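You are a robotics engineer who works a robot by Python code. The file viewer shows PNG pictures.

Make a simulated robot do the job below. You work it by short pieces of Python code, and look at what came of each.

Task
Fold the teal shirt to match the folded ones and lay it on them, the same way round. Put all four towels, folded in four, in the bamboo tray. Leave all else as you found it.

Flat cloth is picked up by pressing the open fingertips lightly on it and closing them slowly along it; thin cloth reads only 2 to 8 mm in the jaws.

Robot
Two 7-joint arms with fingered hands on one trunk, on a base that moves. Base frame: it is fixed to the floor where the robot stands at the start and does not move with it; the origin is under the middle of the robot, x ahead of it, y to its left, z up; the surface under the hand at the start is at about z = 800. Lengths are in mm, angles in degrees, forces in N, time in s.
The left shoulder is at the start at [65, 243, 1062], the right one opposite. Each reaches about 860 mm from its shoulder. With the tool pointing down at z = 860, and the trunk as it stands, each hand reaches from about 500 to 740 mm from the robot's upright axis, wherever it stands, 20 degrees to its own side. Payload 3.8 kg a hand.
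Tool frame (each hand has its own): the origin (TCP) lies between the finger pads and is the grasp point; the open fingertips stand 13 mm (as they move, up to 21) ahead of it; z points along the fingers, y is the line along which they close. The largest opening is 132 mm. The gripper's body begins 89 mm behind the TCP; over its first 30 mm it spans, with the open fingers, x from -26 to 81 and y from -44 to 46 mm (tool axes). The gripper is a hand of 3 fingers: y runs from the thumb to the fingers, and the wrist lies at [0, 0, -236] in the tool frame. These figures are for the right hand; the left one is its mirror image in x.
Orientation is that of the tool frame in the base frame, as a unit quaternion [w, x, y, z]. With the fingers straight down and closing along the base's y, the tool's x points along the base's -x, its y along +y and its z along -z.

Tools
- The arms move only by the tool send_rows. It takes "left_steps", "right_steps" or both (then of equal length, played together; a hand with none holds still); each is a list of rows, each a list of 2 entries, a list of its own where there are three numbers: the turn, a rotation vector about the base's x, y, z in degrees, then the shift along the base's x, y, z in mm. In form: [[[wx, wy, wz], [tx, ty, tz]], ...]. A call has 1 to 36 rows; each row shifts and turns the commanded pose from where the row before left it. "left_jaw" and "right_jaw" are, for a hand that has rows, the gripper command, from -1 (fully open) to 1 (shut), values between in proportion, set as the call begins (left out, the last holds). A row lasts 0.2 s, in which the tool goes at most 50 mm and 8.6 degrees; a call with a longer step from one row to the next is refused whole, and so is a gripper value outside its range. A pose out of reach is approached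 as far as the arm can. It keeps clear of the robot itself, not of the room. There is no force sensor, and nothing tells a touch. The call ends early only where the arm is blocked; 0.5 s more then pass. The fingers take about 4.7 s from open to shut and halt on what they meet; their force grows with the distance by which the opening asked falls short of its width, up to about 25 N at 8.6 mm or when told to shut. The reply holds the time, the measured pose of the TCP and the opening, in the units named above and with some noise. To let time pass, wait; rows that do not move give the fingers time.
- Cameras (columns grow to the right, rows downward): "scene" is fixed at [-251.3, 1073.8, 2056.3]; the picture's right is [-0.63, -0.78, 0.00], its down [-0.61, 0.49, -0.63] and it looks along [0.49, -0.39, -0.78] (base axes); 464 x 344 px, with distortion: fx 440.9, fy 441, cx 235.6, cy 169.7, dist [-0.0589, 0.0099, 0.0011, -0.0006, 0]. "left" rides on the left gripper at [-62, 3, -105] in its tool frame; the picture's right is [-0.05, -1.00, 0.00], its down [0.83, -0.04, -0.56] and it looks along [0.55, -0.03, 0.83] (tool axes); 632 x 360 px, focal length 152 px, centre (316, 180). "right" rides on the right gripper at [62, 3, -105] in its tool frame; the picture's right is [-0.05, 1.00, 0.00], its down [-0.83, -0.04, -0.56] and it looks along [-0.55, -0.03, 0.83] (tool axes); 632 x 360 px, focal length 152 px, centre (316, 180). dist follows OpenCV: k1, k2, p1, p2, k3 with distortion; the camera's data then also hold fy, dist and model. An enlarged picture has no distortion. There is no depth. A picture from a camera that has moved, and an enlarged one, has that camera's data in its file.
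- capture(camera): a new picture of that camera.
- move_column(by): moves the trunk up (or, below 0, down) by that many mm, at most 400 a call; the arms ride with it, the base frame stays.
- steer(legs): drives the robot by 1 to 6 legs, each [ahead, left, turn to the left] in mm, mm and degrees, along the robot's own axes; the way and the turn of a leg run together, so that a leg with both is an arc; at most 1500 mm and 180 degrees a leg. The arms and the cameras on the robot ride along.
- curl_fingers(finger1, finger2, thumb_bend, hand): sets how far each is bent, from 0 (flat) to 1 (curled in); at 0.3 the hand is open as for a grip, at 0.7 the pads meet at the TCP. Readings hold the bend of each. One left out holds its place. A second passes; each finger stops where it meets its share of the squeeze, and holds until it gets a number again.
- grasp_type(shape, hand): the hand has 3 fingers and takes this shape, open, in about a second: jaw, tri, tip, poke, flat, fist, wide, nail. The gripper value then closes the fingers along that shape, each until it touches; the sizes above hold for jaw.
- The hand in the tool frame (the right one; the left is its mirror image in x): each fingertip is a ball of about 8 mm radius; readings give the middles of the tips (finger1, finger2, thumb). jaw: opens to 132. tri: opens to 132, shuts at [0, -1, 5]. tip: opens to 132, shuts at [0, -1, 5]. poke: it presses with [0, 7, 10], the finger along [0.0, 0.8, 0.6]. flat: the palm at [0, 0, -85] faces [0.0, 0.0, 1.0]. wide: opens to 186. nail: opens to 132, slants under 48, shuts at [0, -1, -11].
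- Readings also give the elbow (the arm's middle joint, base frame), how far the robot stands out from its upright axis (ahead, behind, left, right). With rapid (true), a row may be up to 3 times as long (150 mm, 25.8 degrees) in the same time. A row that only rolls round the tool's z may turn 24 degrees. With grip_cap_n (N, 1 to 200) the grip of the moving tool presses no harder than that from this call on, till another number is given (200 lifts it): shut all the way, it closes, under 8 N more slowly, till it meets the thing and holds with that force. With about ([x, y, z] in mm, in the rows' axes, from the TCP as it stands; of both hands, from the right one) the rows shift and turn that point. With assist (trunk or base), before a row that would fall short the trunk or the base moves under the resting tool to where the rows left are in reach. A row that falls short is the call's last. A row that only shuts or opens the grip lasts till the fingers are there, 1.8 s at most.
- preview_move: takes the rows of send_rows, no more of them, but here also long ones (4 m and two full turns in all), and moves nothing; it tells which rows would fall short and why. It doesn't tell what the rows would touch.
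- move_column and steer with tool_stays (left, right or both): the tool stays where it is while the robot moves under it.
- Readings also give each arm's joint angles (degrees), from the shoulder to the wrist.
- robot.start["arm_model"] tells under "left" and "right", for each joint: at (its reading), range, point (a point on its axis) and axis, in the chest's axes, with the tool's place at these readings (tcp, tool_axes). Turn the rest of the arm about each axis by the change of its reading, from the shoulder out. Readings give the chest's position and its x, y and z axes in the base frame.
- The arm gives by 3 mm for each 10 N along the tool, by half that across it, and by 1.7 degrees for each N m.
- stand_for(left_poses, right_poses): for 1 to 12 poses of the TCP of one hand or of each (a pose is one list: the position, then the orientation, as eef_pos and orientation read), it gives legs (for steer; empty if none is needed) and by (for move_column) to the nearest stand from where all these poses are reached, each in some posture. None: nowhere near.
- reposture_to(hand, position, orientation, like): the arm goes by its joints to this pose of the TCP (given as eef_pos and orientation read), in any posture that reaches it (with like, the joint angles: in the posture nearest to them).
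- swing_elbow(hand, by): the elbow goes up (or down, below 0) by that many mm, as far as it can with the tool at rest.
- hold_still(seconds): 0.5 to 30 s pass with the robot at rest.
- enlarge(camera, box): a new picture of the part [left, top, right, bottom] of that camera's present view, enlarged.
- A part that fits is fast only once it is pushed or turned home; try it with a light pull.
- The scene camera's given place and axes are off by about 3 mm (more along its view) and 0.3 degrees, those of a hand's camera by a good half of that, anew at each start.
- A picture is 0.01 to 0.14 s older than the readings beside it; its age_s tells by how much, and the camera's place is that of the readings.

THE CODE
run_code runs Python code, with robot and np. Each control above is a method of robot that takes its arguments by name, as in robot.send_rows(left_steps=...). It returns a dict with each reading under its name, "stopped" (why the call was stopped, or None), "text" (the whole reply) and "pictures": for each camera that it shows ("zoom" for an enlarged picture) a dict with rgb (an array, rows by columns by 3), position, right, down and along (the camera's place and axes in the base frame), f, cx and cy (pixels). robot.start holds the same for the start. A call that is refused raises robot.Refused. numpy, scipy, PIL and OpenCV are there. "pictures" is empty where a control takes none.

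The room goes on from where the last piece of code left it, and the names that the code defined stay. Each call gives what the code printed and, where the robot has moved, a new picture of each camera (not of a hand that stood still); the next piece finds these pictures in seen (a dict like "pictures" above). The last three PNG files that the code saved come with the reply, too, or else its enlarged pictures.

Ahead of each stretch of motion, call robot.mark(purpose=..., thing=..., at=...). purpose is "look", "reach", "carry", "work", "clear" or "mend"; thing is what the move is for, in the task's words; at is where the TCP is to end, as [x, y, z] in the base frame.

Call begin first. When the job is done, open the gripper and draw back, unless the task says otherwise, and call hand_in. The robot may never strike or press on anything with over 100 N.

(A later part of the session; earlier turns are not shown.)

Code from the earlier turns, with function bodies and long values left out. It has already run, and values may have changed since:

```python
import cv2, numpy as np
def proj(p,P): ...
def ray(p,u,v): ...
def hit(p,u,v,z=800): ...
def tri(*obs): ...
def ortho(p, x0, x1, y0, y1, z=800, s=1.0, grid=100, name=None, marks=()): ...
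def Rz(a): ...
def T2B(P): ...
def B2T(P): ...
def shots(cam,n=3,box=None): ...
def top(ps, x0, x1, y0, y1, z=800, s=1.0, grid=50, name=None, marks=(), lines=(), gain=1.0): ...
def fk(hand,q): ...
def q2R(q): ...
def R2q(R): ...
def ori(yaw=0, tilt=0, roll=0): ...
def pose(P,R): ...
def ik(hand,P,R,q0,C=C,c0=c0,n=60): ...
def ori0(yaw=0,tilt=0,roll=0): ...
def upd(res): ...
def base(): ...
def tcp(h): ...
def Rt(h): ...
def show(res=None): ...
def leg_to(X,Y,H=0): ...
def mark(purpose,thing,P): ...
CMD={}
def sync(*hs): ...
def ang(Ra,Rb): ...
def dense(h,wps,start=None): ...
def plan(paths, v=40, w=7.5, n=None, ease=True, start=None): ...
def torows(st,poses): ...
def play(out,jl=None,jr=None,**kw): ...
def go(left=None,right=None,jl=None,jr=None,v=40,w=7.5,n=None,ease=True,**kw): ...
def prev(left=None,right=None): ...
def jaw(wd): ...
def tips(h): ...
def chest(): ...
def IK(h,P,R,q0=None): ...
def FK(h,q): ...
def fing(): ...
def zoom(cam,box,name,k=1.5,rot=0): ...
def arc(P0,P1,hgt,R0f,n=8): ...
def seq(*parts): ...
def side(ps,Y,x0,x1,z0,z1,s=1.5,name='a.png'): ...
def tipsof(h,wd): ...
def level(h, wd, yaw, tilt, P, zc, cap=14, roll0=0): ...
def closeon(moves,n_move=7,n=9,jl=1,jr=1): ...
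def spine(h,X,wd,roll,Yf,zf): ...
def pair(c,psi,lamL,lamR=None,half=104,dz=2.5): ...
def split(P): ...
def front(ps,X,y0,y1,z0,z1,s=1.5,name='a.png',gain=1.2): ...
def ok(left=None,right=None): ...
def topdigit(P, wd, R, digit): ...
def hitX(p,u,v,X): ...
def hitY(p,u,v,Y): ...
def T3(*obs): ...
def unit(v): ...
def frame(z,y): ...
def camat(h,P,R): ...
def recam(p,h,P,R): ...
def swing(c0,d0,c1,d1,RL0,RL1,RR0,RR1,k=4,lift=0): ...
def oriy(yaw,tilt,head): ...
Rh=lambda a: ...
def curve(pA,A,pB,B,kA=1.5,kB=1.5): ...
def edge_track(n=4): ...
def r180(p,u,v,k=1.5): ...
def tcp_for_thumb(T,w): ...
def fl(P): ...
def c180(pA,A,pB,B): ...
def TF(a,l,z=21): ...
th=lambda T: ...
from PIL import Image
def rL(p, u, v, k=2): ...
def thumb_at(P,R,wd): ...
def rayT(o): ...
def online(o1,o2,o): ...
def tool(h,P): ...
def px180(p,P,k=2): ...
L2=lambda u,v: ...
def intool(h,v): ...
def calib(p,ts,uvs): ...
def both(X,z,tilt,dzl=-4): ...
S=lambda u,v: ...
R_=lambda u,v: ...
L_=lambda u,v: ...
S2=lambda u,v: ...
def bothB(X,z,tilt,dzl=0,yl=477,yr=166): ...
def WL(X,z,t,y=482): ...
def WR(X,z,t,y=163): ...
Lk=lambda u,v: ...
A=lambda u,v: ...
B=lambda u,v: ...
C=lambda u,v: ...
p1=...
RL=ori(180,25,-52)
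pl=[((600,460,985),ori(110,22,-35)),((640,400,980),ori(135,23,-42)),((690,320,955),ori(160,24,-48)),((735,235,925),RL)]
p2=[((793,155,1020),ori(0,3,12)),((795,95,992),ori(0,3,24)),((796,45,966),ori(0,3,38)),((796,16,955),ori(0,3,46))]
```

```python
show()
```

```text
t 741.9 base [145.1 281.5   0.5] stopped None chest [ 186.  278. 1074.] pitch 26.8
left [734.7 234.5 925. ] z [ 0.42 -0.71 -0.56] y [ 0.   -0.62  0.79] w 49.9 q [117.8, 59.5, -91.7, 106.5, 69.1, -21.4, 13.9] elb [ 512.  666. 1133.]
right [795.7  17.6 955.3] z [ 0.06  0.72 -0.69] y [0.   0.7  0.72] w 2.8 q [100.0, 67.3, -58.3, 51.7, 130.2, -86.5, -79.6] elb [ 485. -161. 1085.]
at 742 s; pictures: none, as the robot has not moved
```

```python
z1=zoom('scene',[200,30,310,125],'z1.png',1.5)
pl=robot.capture(camera='left')['pictures']['left'];pr=robot.capture(camera='right')['pictures']['right']
Image.fromarray(pl['rgb']).resize((1264,720),Image.LANCZOS).save('l.png')
Image.fromarray(pr['rgb']).resize((1264,720),Image.LANCZOS).save('r.png')
print(B2T(pl['position']),B2T(pr['position']));print(tips('left'),tips('right'))
```

```text
[634.04429087 286.29051191 969.5       ] [ 728.3242447   -52.65210905 1027.8       ]
[[726.38887737 206.30716513 945.37027029]
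 [747.23271395 214.4353804  951.13885704]
 [735.03065252 252.84411258 896.54894048]] [[783.80471468  26.92238191 957.12048909]
 [807.78601559  26.84292824 958.52793131]
 [795.36505321  12.78030694 945.72705728]]
at 742 s; pictures: z1.png, l.png, r.png
```

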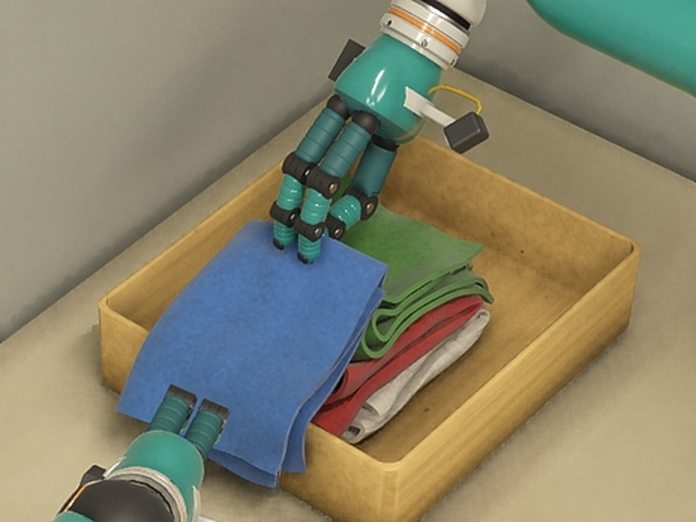

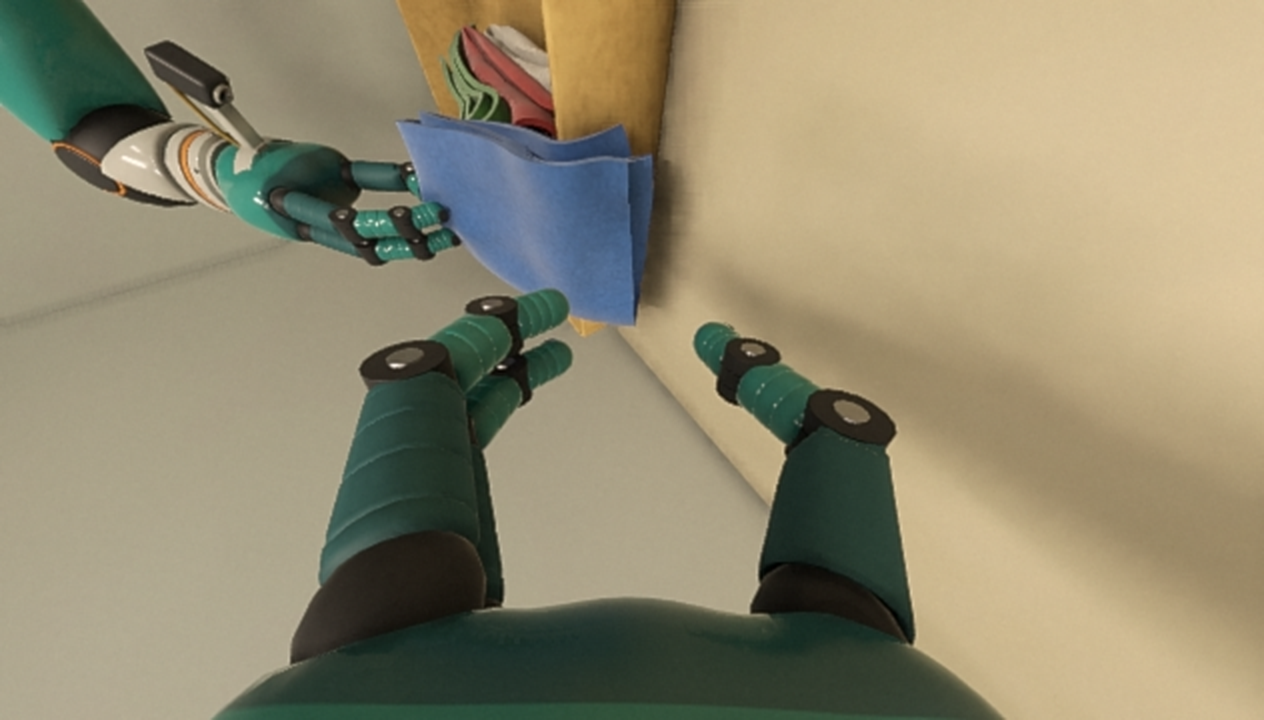

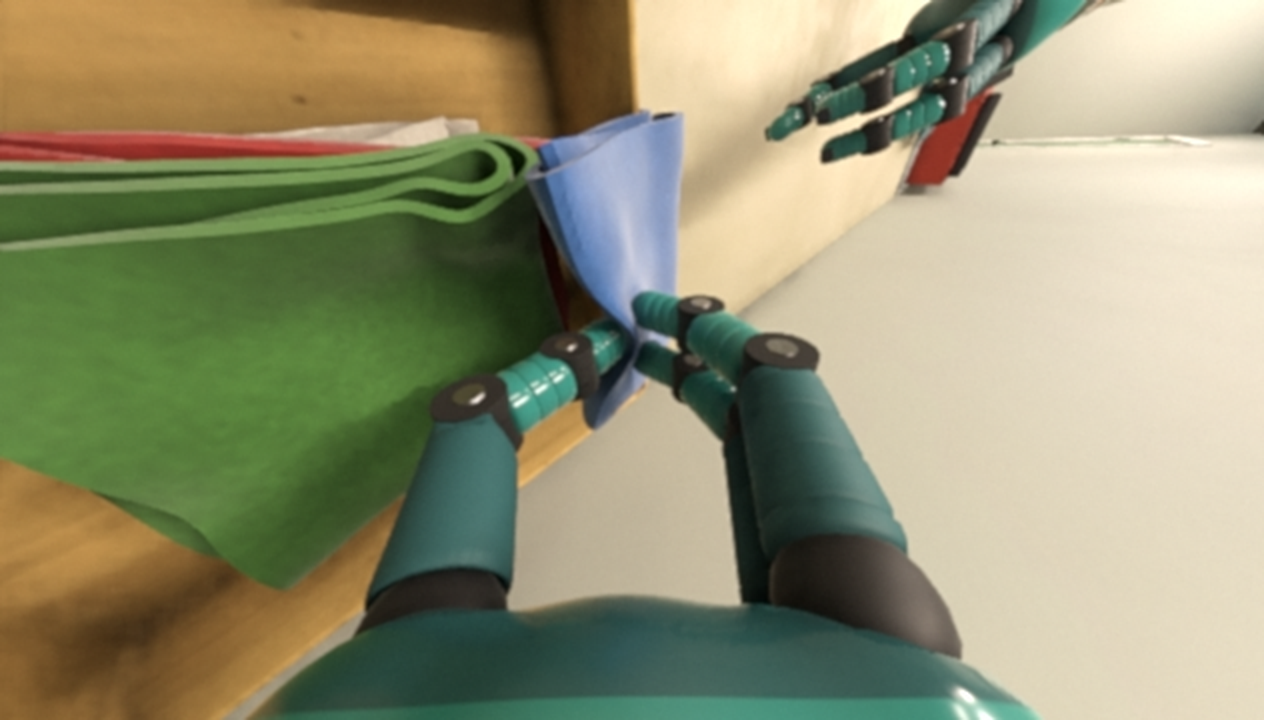

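```python
z1=zoom('scene',[210,75,270,125],'z1.png',2)
z2=zoom('left',[230,40,370,180],'z2.png',2.4)
z3=zoom('right',[250,40,390,180],'z3.png',2.4)
print(z1['rgb'].shape,z2['rgb'].shape,z3['rgb'].shape)
```

```text
(348, 464, 3) (360, 632, 3) (360, 632, 3)
at 742 s; pictures: z1.png, z2.png, z3.png
```

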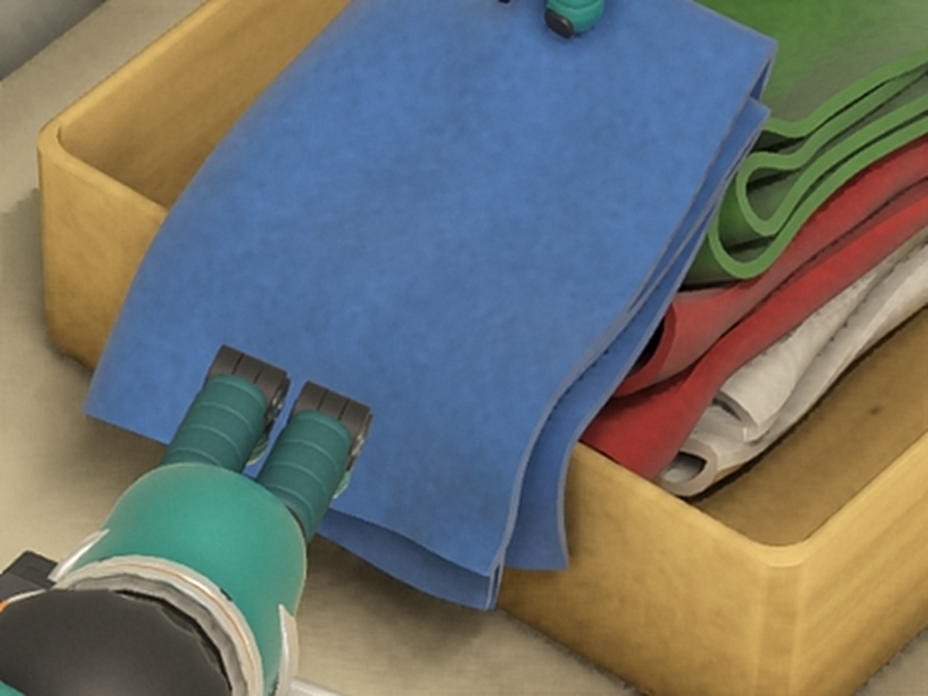

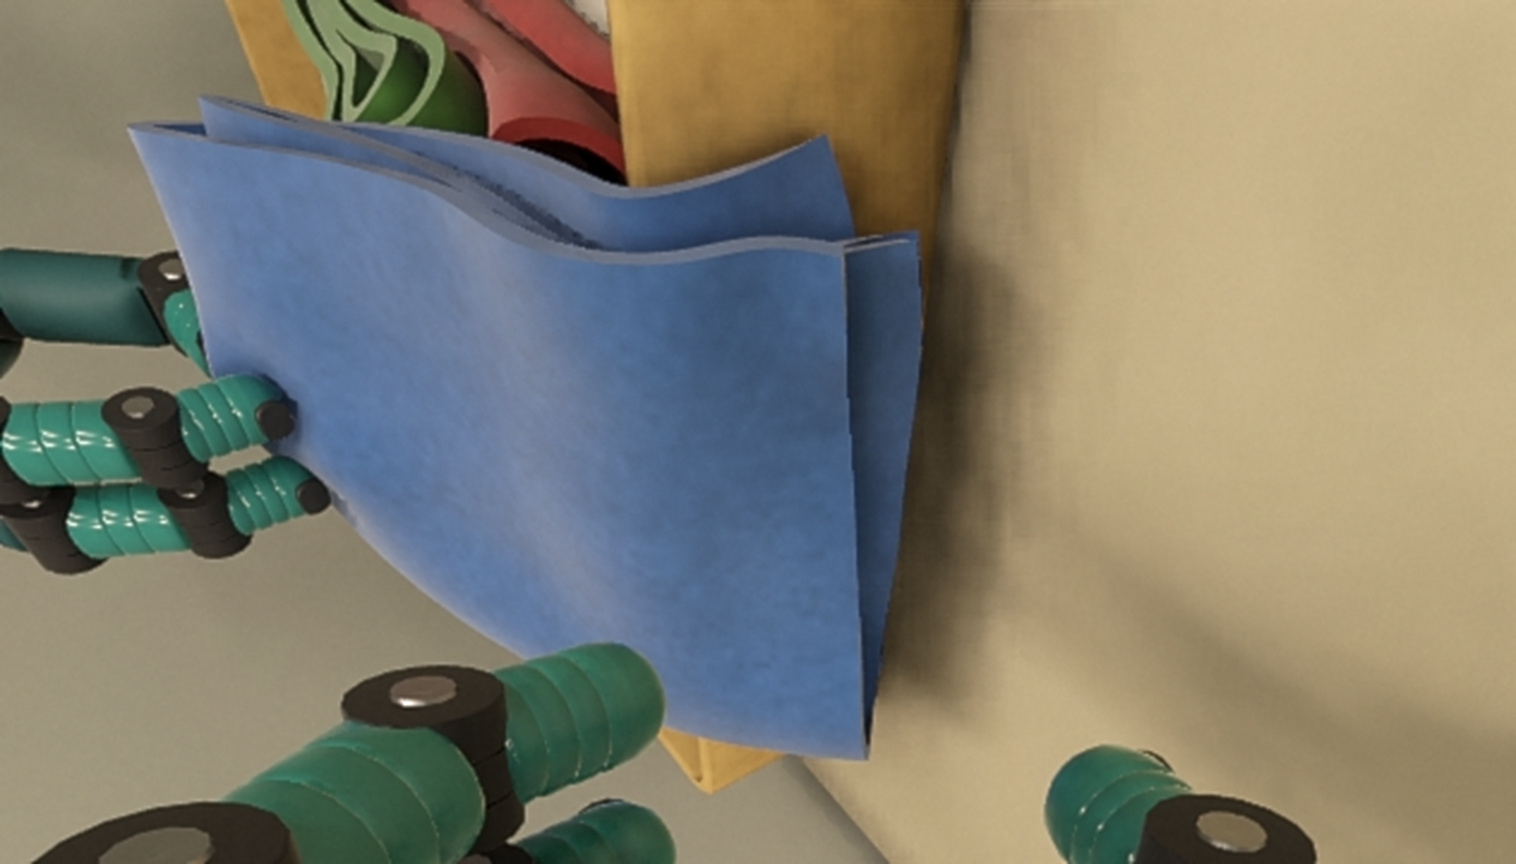

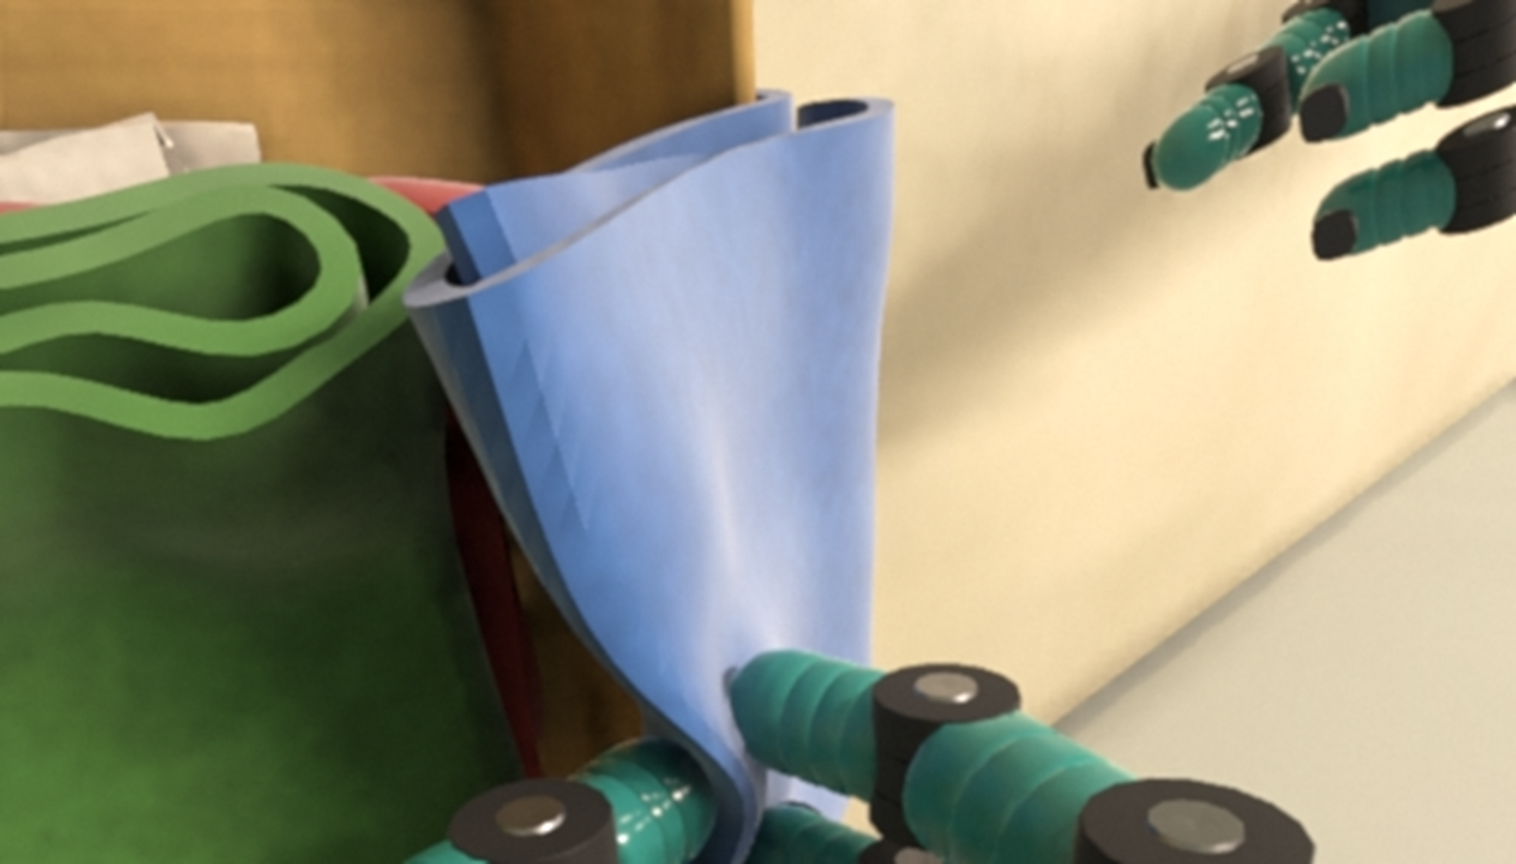

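```python
A=lambda u,v:(z1,u/2,v/2);B=lambda u,v:(z2,u/2.4,v/2.4);C=lambda u,v:(z3,u/2.4,v/2.4)
print('top near corner',T3(A(489,574),B(845,252)))
print('2nd near corner',T3(A(486,609),B(916,234)))
print('lowest near corner',T3(A(567,569),B(826,137)))
print('far top corner',T3(A(86,412),B(866,758)))
print('spine near top',T3(A(776,45),B(130,126)),T3(B(130,126),C(408,300)))
print('spine near inner',T3(A(768,112),B(200,97)),T3(B(200,97),C(440,215)))
print('rim far-left corner',T3(A(42,140),B(708,792)))
# ends of the edges, left rays on X planes
def atX(o,X):
    c,d=rayT(o);return (c+d*(X-c[0])/d[0]).round(1)
for nm,o in (('top mid',B(855,560)),('2nd mid',B(903,520)),('2nd',B(890,620))):
    print(nm,[atX(o,X) for X in (770,795,820)])
```

```text
top near corner (array([734.8, 127.5, 847.9]), array([4., 4.]))
2nd near corner (array([740.1, 121.3, 824.9]), array([4.8, 4.8]))
lowest near corner (array([724.1, 106.2, 838.9]), array([4.2, 4.2]))
far top corner (array([870.9, 149. , 847.9]), array([0.2, 0.2]))
spine near top (array([740.5,  -7.1, 947.5]), array([4.7, 4.7])) (array([735.9,  -7. , 946. ]), array([0.1, 0.1]))
spine near inner (array([734.8,   2.9, 932.7]), array([4.9, 4.9])) (array([730. ,   6. , 931.6]), array([1., 1.]))
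rim far-left corner (array([937.2,  89.7, 875. ]), array([1.2, 1.2]))
top mid [array([770. , 164.2, 870. ]), array([795. , 141.8, 851.7]), array([820. , 119.4, 833.4])]
2nd mid [array([770. , 159.9, 853.6]), array([795. , 136.6, 832.3]), array([820. , 113.4, 811. ])]
2nd [array([770. , 182.3, 874.6]), array([795. , 163.1, 857.2]), array([820. , 144. , 839.8])]
at 742 s; pictures: none, as the robot has not moved
```

```python
RL=ori(180,25,-70);RR=ori(0,4,46)
PL,_=thumb_at((778,168,838),RL,80);PR=np.array([796,-8,950.])
print(PL)
if ok(left=[(PL,RL)],right=[(PR,RR)]):
    mark('reach','blue towel',PL)
    go(left=[(PL,RL)],right=[(PR,RR)],jl=jaw(80),n=9)
    show();print(tips('left'))
    z1=zoom('scene',[200,55,290,135],'z1.png',2)
    z2=zoom('left',[200,50,420,220],'z2.png',2.4)
    z3=zoom('right',[250,40,430,200],'z3.png',2.4)
```

```text
[776.30952695 154.81862601 884.81499418]
rows 9 err {'left': [-0.2, -0.2, -1.0, np.float64(0.4)], 'right': [0.1, 1.8, 0.0, np.float64(0.2)]} w 78.4 2.8 stopped None
t 744.6 base [145.1 281.5   0.5] stopped None chest [ 186.  278. 1074.] pitch 26.8
left [776.1 154.7 883.8] z [ 0.43 -0.85 -0.31] y [-0.   -0.35  0.94] w 78.4 q [100.2, 43.6, -80.1, 88.0, 54.6, -6.9, 19.2] elb [ 535.  611. 1024.]
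right [796.1  -6.2 950. ] z [ 0.07  0.72 -0.7 ] y [0.   0.7  0.72] w 2.8 q [98.9, 68.0, -57.4, 49.0, 129.9, -88.0, -82.7] elb [ 482. -165. 1083.]
[[766.57001212 128.6373599  925.86398727]
 [788.73788813 138.20599324 928.72170121]
 [778.29228998 168.36945728 836.95730225]]
at 745 s; pictures: scene, right, left, z1.png, z2.png, z3.png
```

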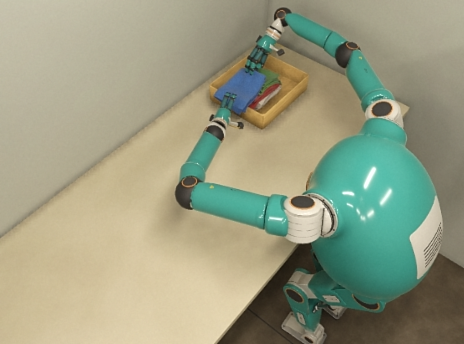

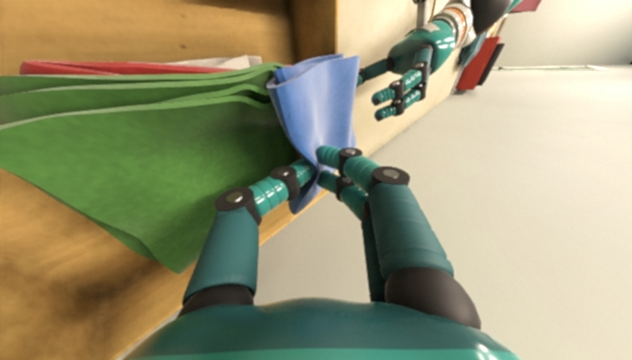

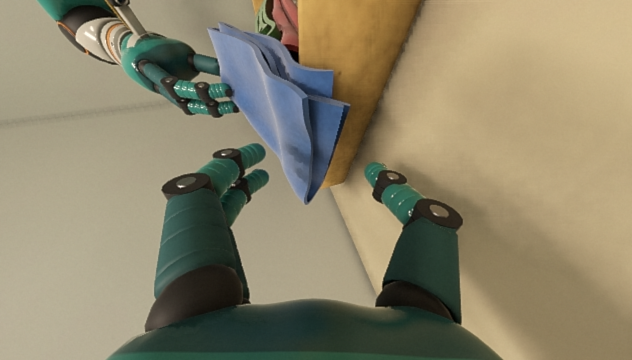

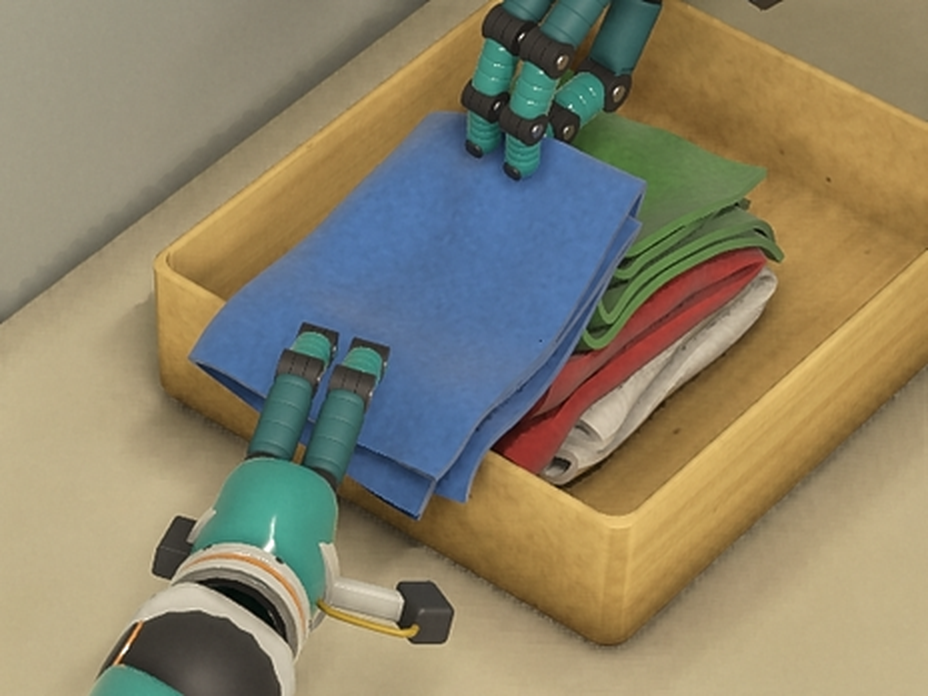

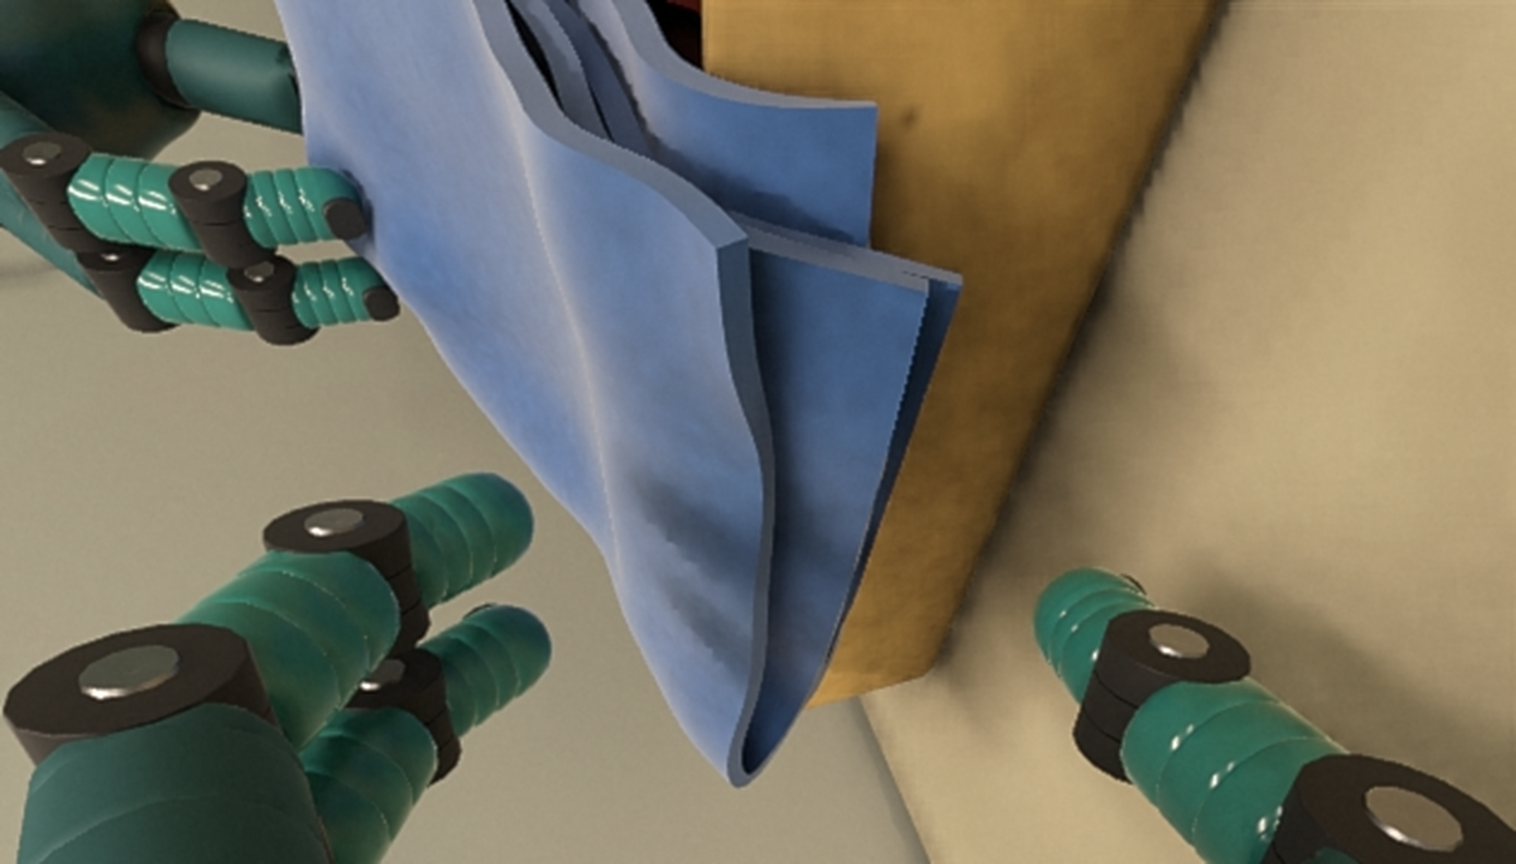

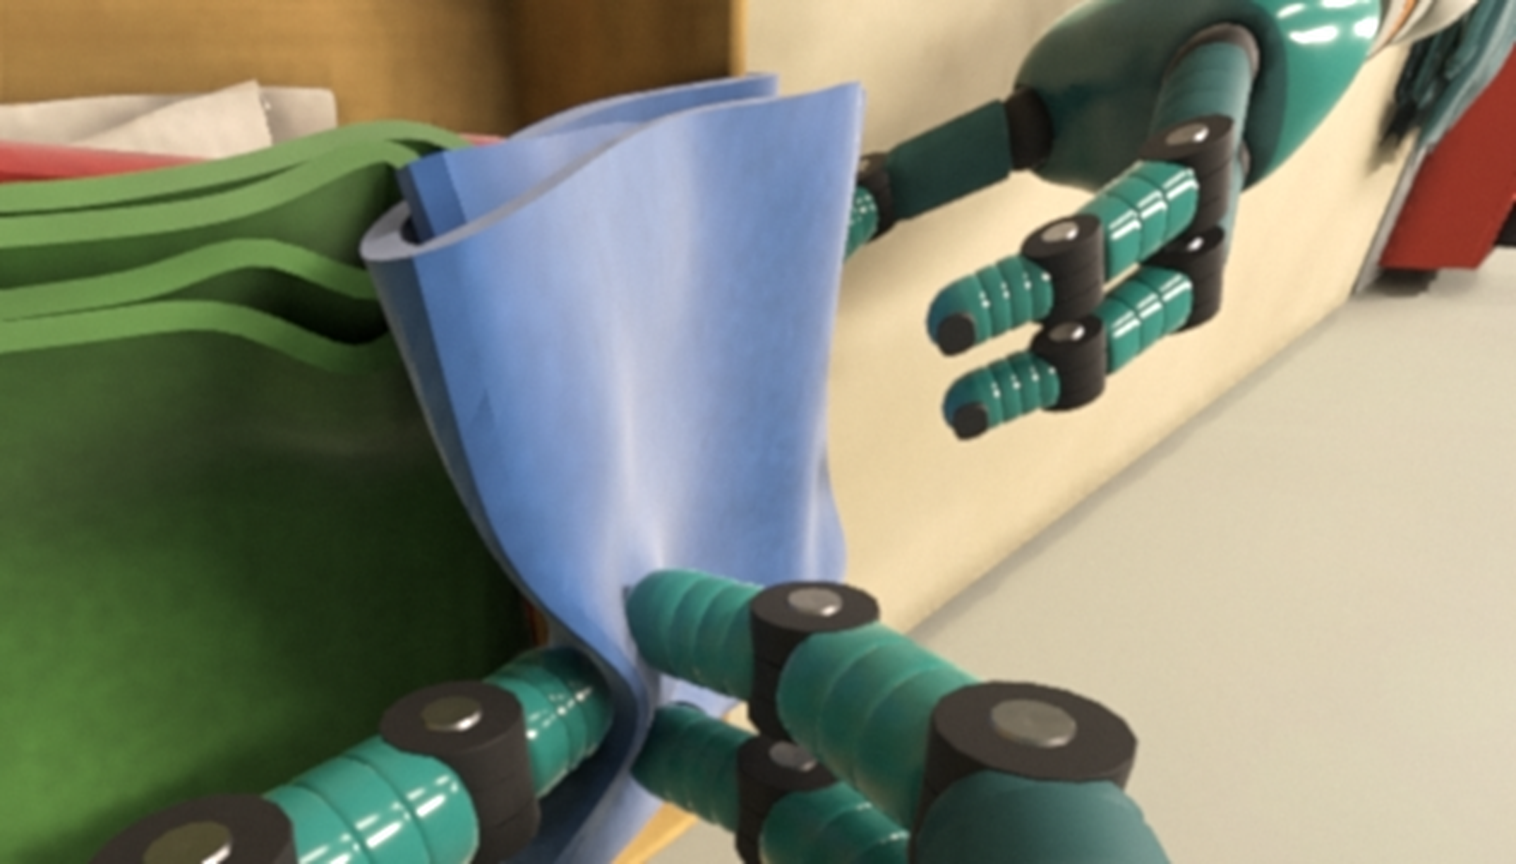

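```python
print('top near corner',T3(B(718,248),C(861,84)),T3(A(436,478),B(718,248)))
print('2nd near corner',T3(A(419,518),B(927,288)))
print('3rd near',T3(A(421,518),B(961,278)))
print('lowest near corner',T3(A(467,501),B(877,105)))
print('far top corner',T3(A(190,356),B(737,786)))
def atY(o,Y):
    c,d=rayT(o);return (c+d*(Y-c[1])/d[1]).round(1)
def atZ(o,Z):
    c,d=rayT(o);return (c+d*(Z-c[2])/d[2]).round(1)
print('wall foot',[atZ(B(*p),800) for p in ((1222,5),(1085,310),(927,675))])
print('rim',atY(B(703,30),107),atZ(B(703,30),882),atZ(C(747,30),882))
for nm,o in (('top mid',B(766,600)),('3rd mid',B(852,600)),('3rd',B(875,540)),('3rd b',B(830,660))):
    print(nm,[atX(o,X) for X in (770,785,795,820)])
print(B2T(z2['position']))
```

```text
top near corner (array([723. , 140.9, 889.1]), array([0.2, 0.2])) (array([733.6, 130. , 886.3]), array([3.2, 3.2]))
2nd near corner (array([744.6, 128.5, 854.6]), array([2.7, 2.7]))
3rd near (array([751.7, 118.1, 842.3]), array([2.8, 2.8]))
lowest near corner (array([728.8, 112.4, 860.1]), array([4.2, 4.2]))
far top corner (array([871.3, 142. , 889.3]), array([0.1, 0.1]))
wall foot [array([720.7, 103.8, 800. ]), array([772.6, 101.6, 800. ]), array([931. ,  97.7, 800. ])]
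rim [716.7 107.  881. ] [715.3 110.8 882. ] [713.1 105.9 882. ]
top mid [array([770. , 154.3, 887.3]), array([785. , 144.1, 883.7]), array([795. , 137.4, 881.2]), array([820. , 120.5, 875.2])]
3rd mid [array([770. , 158.1, 874.9]), array([785. , 148.6, 869.3]), array([795. , 142.2, 865.5]), array([820. , 126.4, 856.2])]
3rd [array([770. , 148.2, 867.1]), array([785. , 137.2, 860.2]), array([795. , 129.8, 855.7]), array([820. , 111.3, 844.3])]
3rd b [array([770. , 167. , 881.8]), array([785. , 158.9, 877.3]), array([795. , 153.5, 874.3]), array([820. , 140. , 866.8])]
[675.47044374 218.07750832 910.1       ]
at 745 s; pictures: none, as the robot has not moved
```

```python
P1,_=thumb_at((796,119,838),RL,80);P2,_=thumb_at((796,118.5,872),RL,52)
print(P1,P2)
if ok(left=[(P1,RL),(P2,RL)]):
    mark('reach','blue towel',P2)
    go(left=[(P1,RL)],n=5)
    go(left=[(P2,RL)],jl=jaw(52),n=6)
    show();print(tips('left'))
    z1=zoom('scene',[200,55,290,135],'z1.png',2)
    z2=zoom('left',[220,50,440,220],'z2.png',2.4)
    z3=zoom('right',[250,40,430,200],'z3.png',2.4)
```

```text
[794.30952695 105.81862601 884.81499418] [794.30952695 110.10690801 905.65929749]
rows 5 err {'left': [-0.3, 0.0, -0.7, np.float64(0.3)]} w 78.4 2.8 stopped None
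rows 6 err {'left': [-0.1, -0.3, -0.6, np.float64(0.3)]} w 51.5 2.8 stopped None
t 747.6 base [145.1 281.5   0.5] stopped None chest [ 186.  278. 1074.] pitch 26.8
left [794.2 109.8 905.1] z [ 0.42 -0.85 -0.31] y [-0.   -0.35  0.94] w 51.5 q [108.1, 36.8, -85.8, 79.3, 60.0, -4.9, 20.4] elb [ 550.  562. 1051.]
right [796.1  -6.2 950. ] z [ 0.07  0.72 -0.7 ] y [0.   0.7  0.72] w 2.8 q [98.9, 68.0, -57.3, 49.0, 129.9, -88.0, -82.7] elb [ 482. -165. 1083.]
[[785.72012041  89.07542989 933.97745798]
 [807.42557168  98.71672087 936.76652471]
 [796.61744706 118.0519704  870.84427833]]
at 748 s; pictures: scene, left, z1.png, z2.png, z3.png
```

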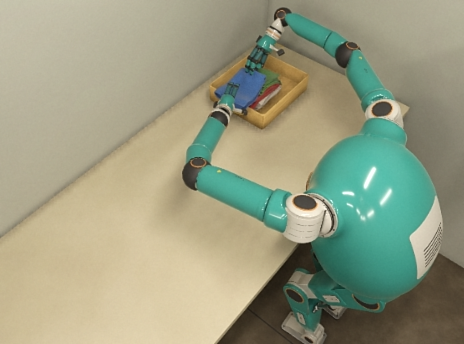

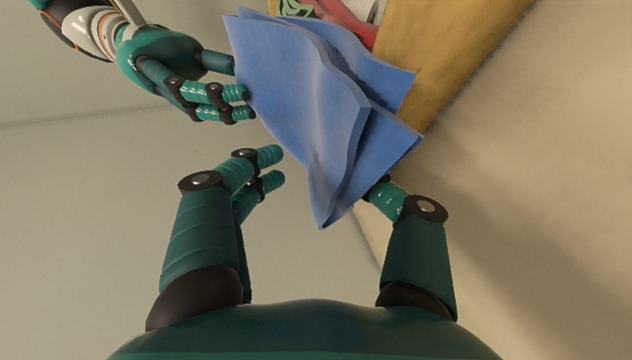

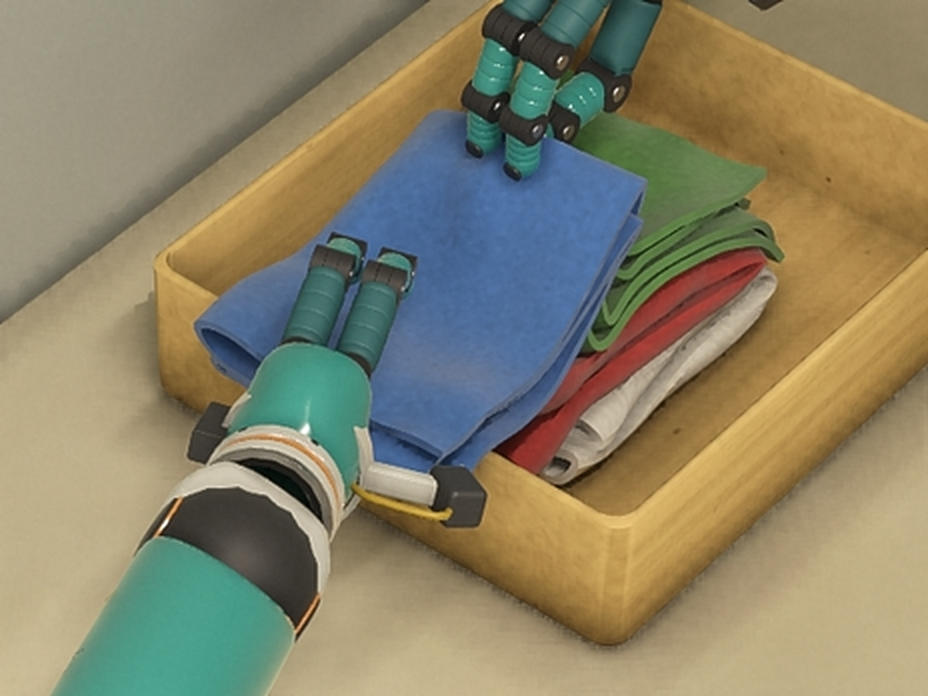

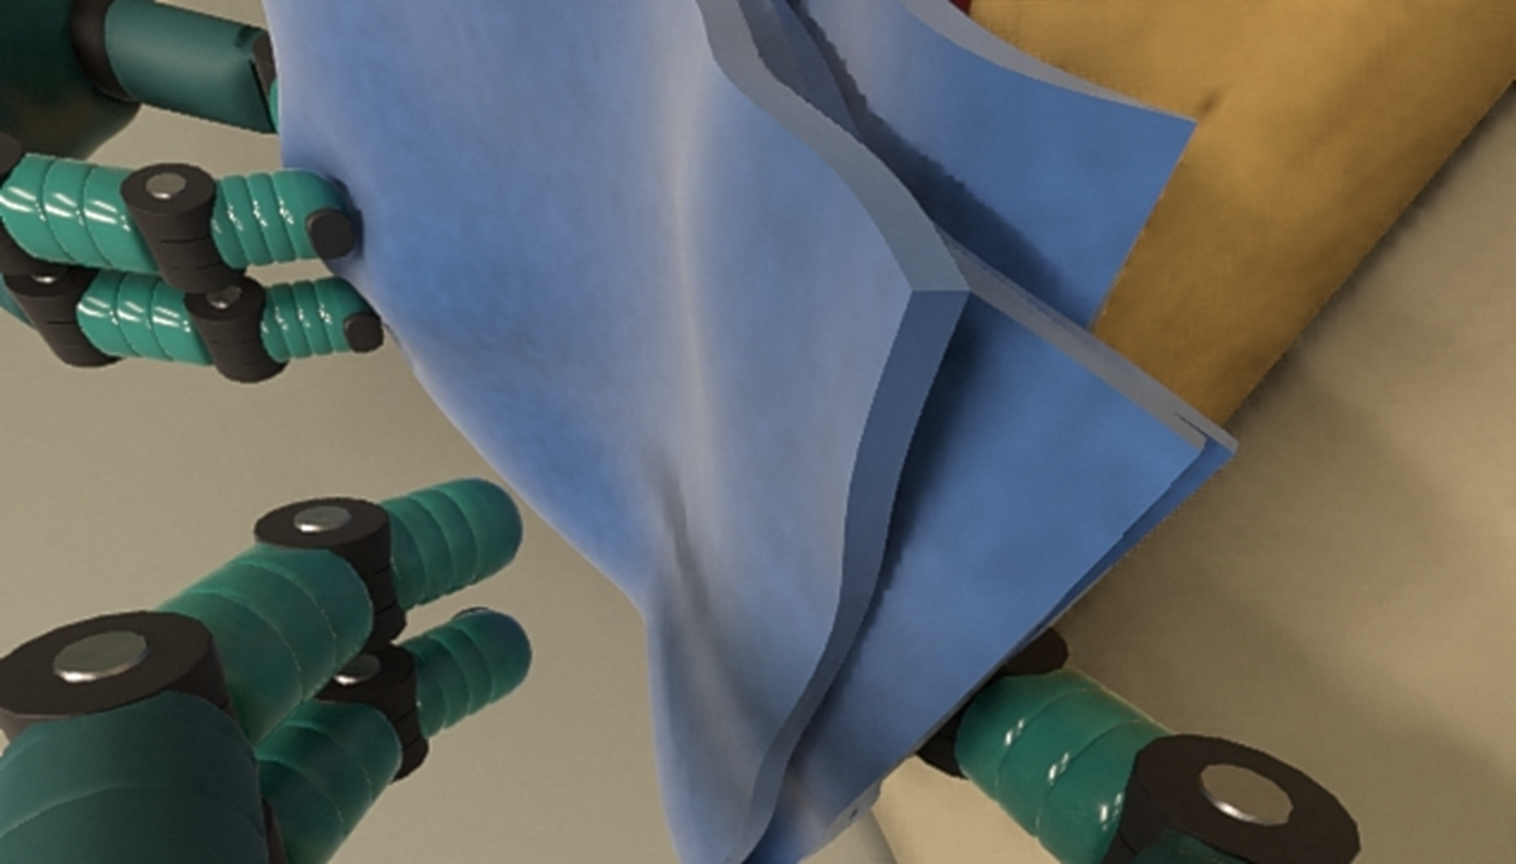

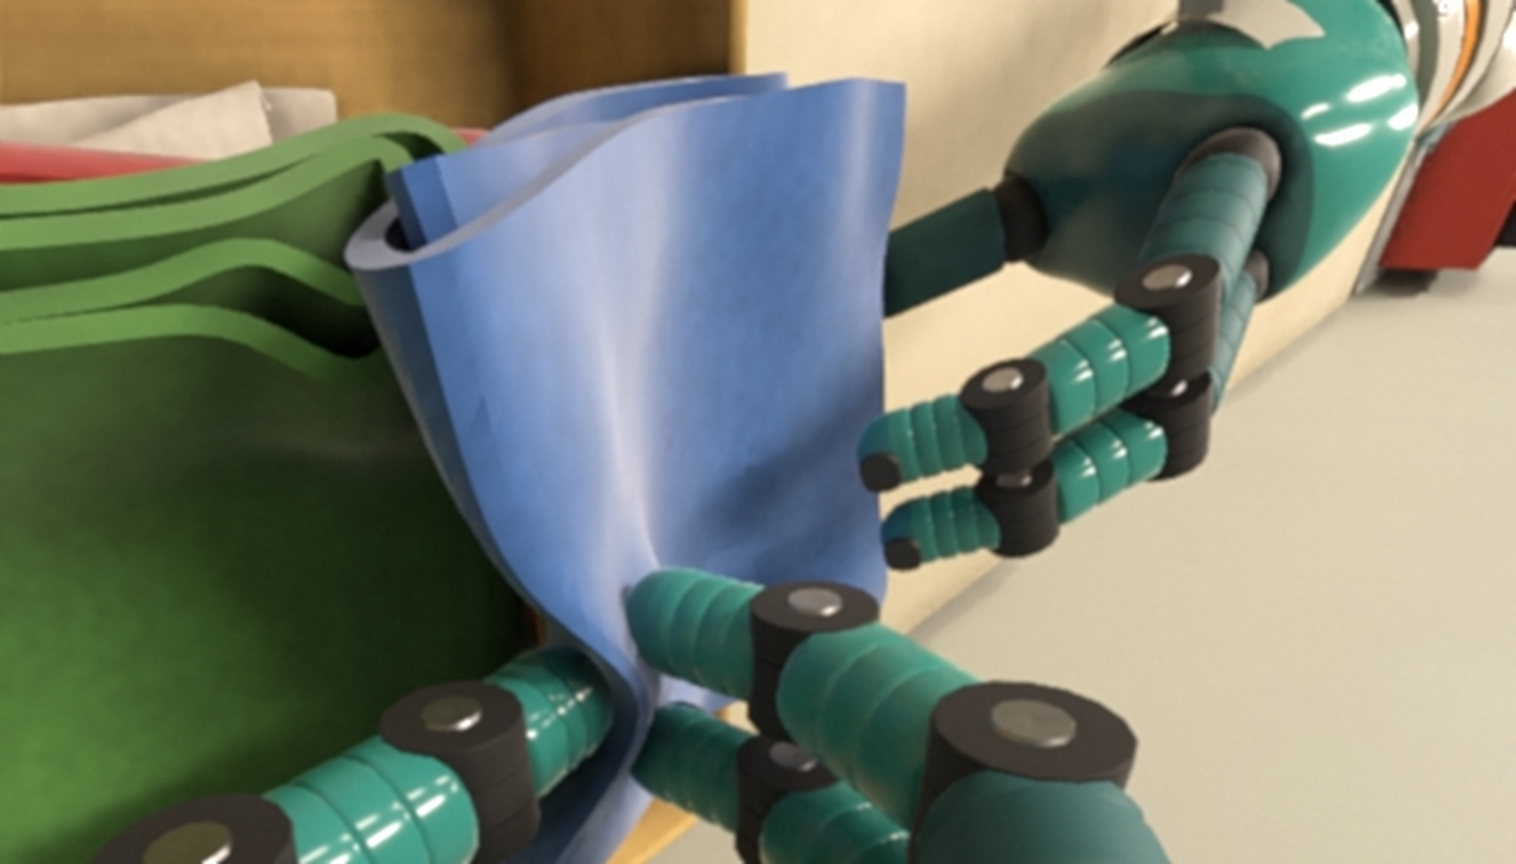

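```python
P3=np.array([794,117,903.])
p0=CMD['left'][0].copy()
mark('reach','blue towel',P3)
play({'left':[(p0+(P3-p0)*min(1,(i+1)/7),RL) for i in range(10)]},jl=1)
show();print(tips('left'))
z1=zoom('scene',[200,55,290,135],'z1.png',2)
z2=zoom('left',[220,40,440,220],'z2.png',2.4)
z3=zoom('right',[250,40,430,200],'z3.png',2.4)
```

```text
rows 10 err {'left': [0.1, -0.6, -0.3, np.float64(0.4)]} w 3.1 2.8 stopped None
t 750.3 base [145.1 281.5   0.5] stopped None chest [ 186.  278. 1074.] pitch 26.8
left [794.1 116.4 902.7] z [ 0.42 -0.85 -0.31] y [-0.   -0.35  0.94] w 3.1 q [107.8, 37.8, -86.1, 80.1, 60.0, -4.4, 20.3] elb [ 549.  568. 1051.]
right [796.1  -6.2 950. ] z [ 0.07  0.72 -0.7 ] y [0.   0.7  0.72] w 2.8 q [98.9, 68.0, -57.3, 49.0, 129.9, -88.0, -82.7] elb [ 482. -165. 1083.]
[[784.86262424 102.88117995 909.28593552]
 [807.46280747 112.15791957 914.30129396]
 [796.79545191 116.17097778 887.48687826]]
at 750 s; pictures: scene, left, z1.png, z2.png, z3.png
```

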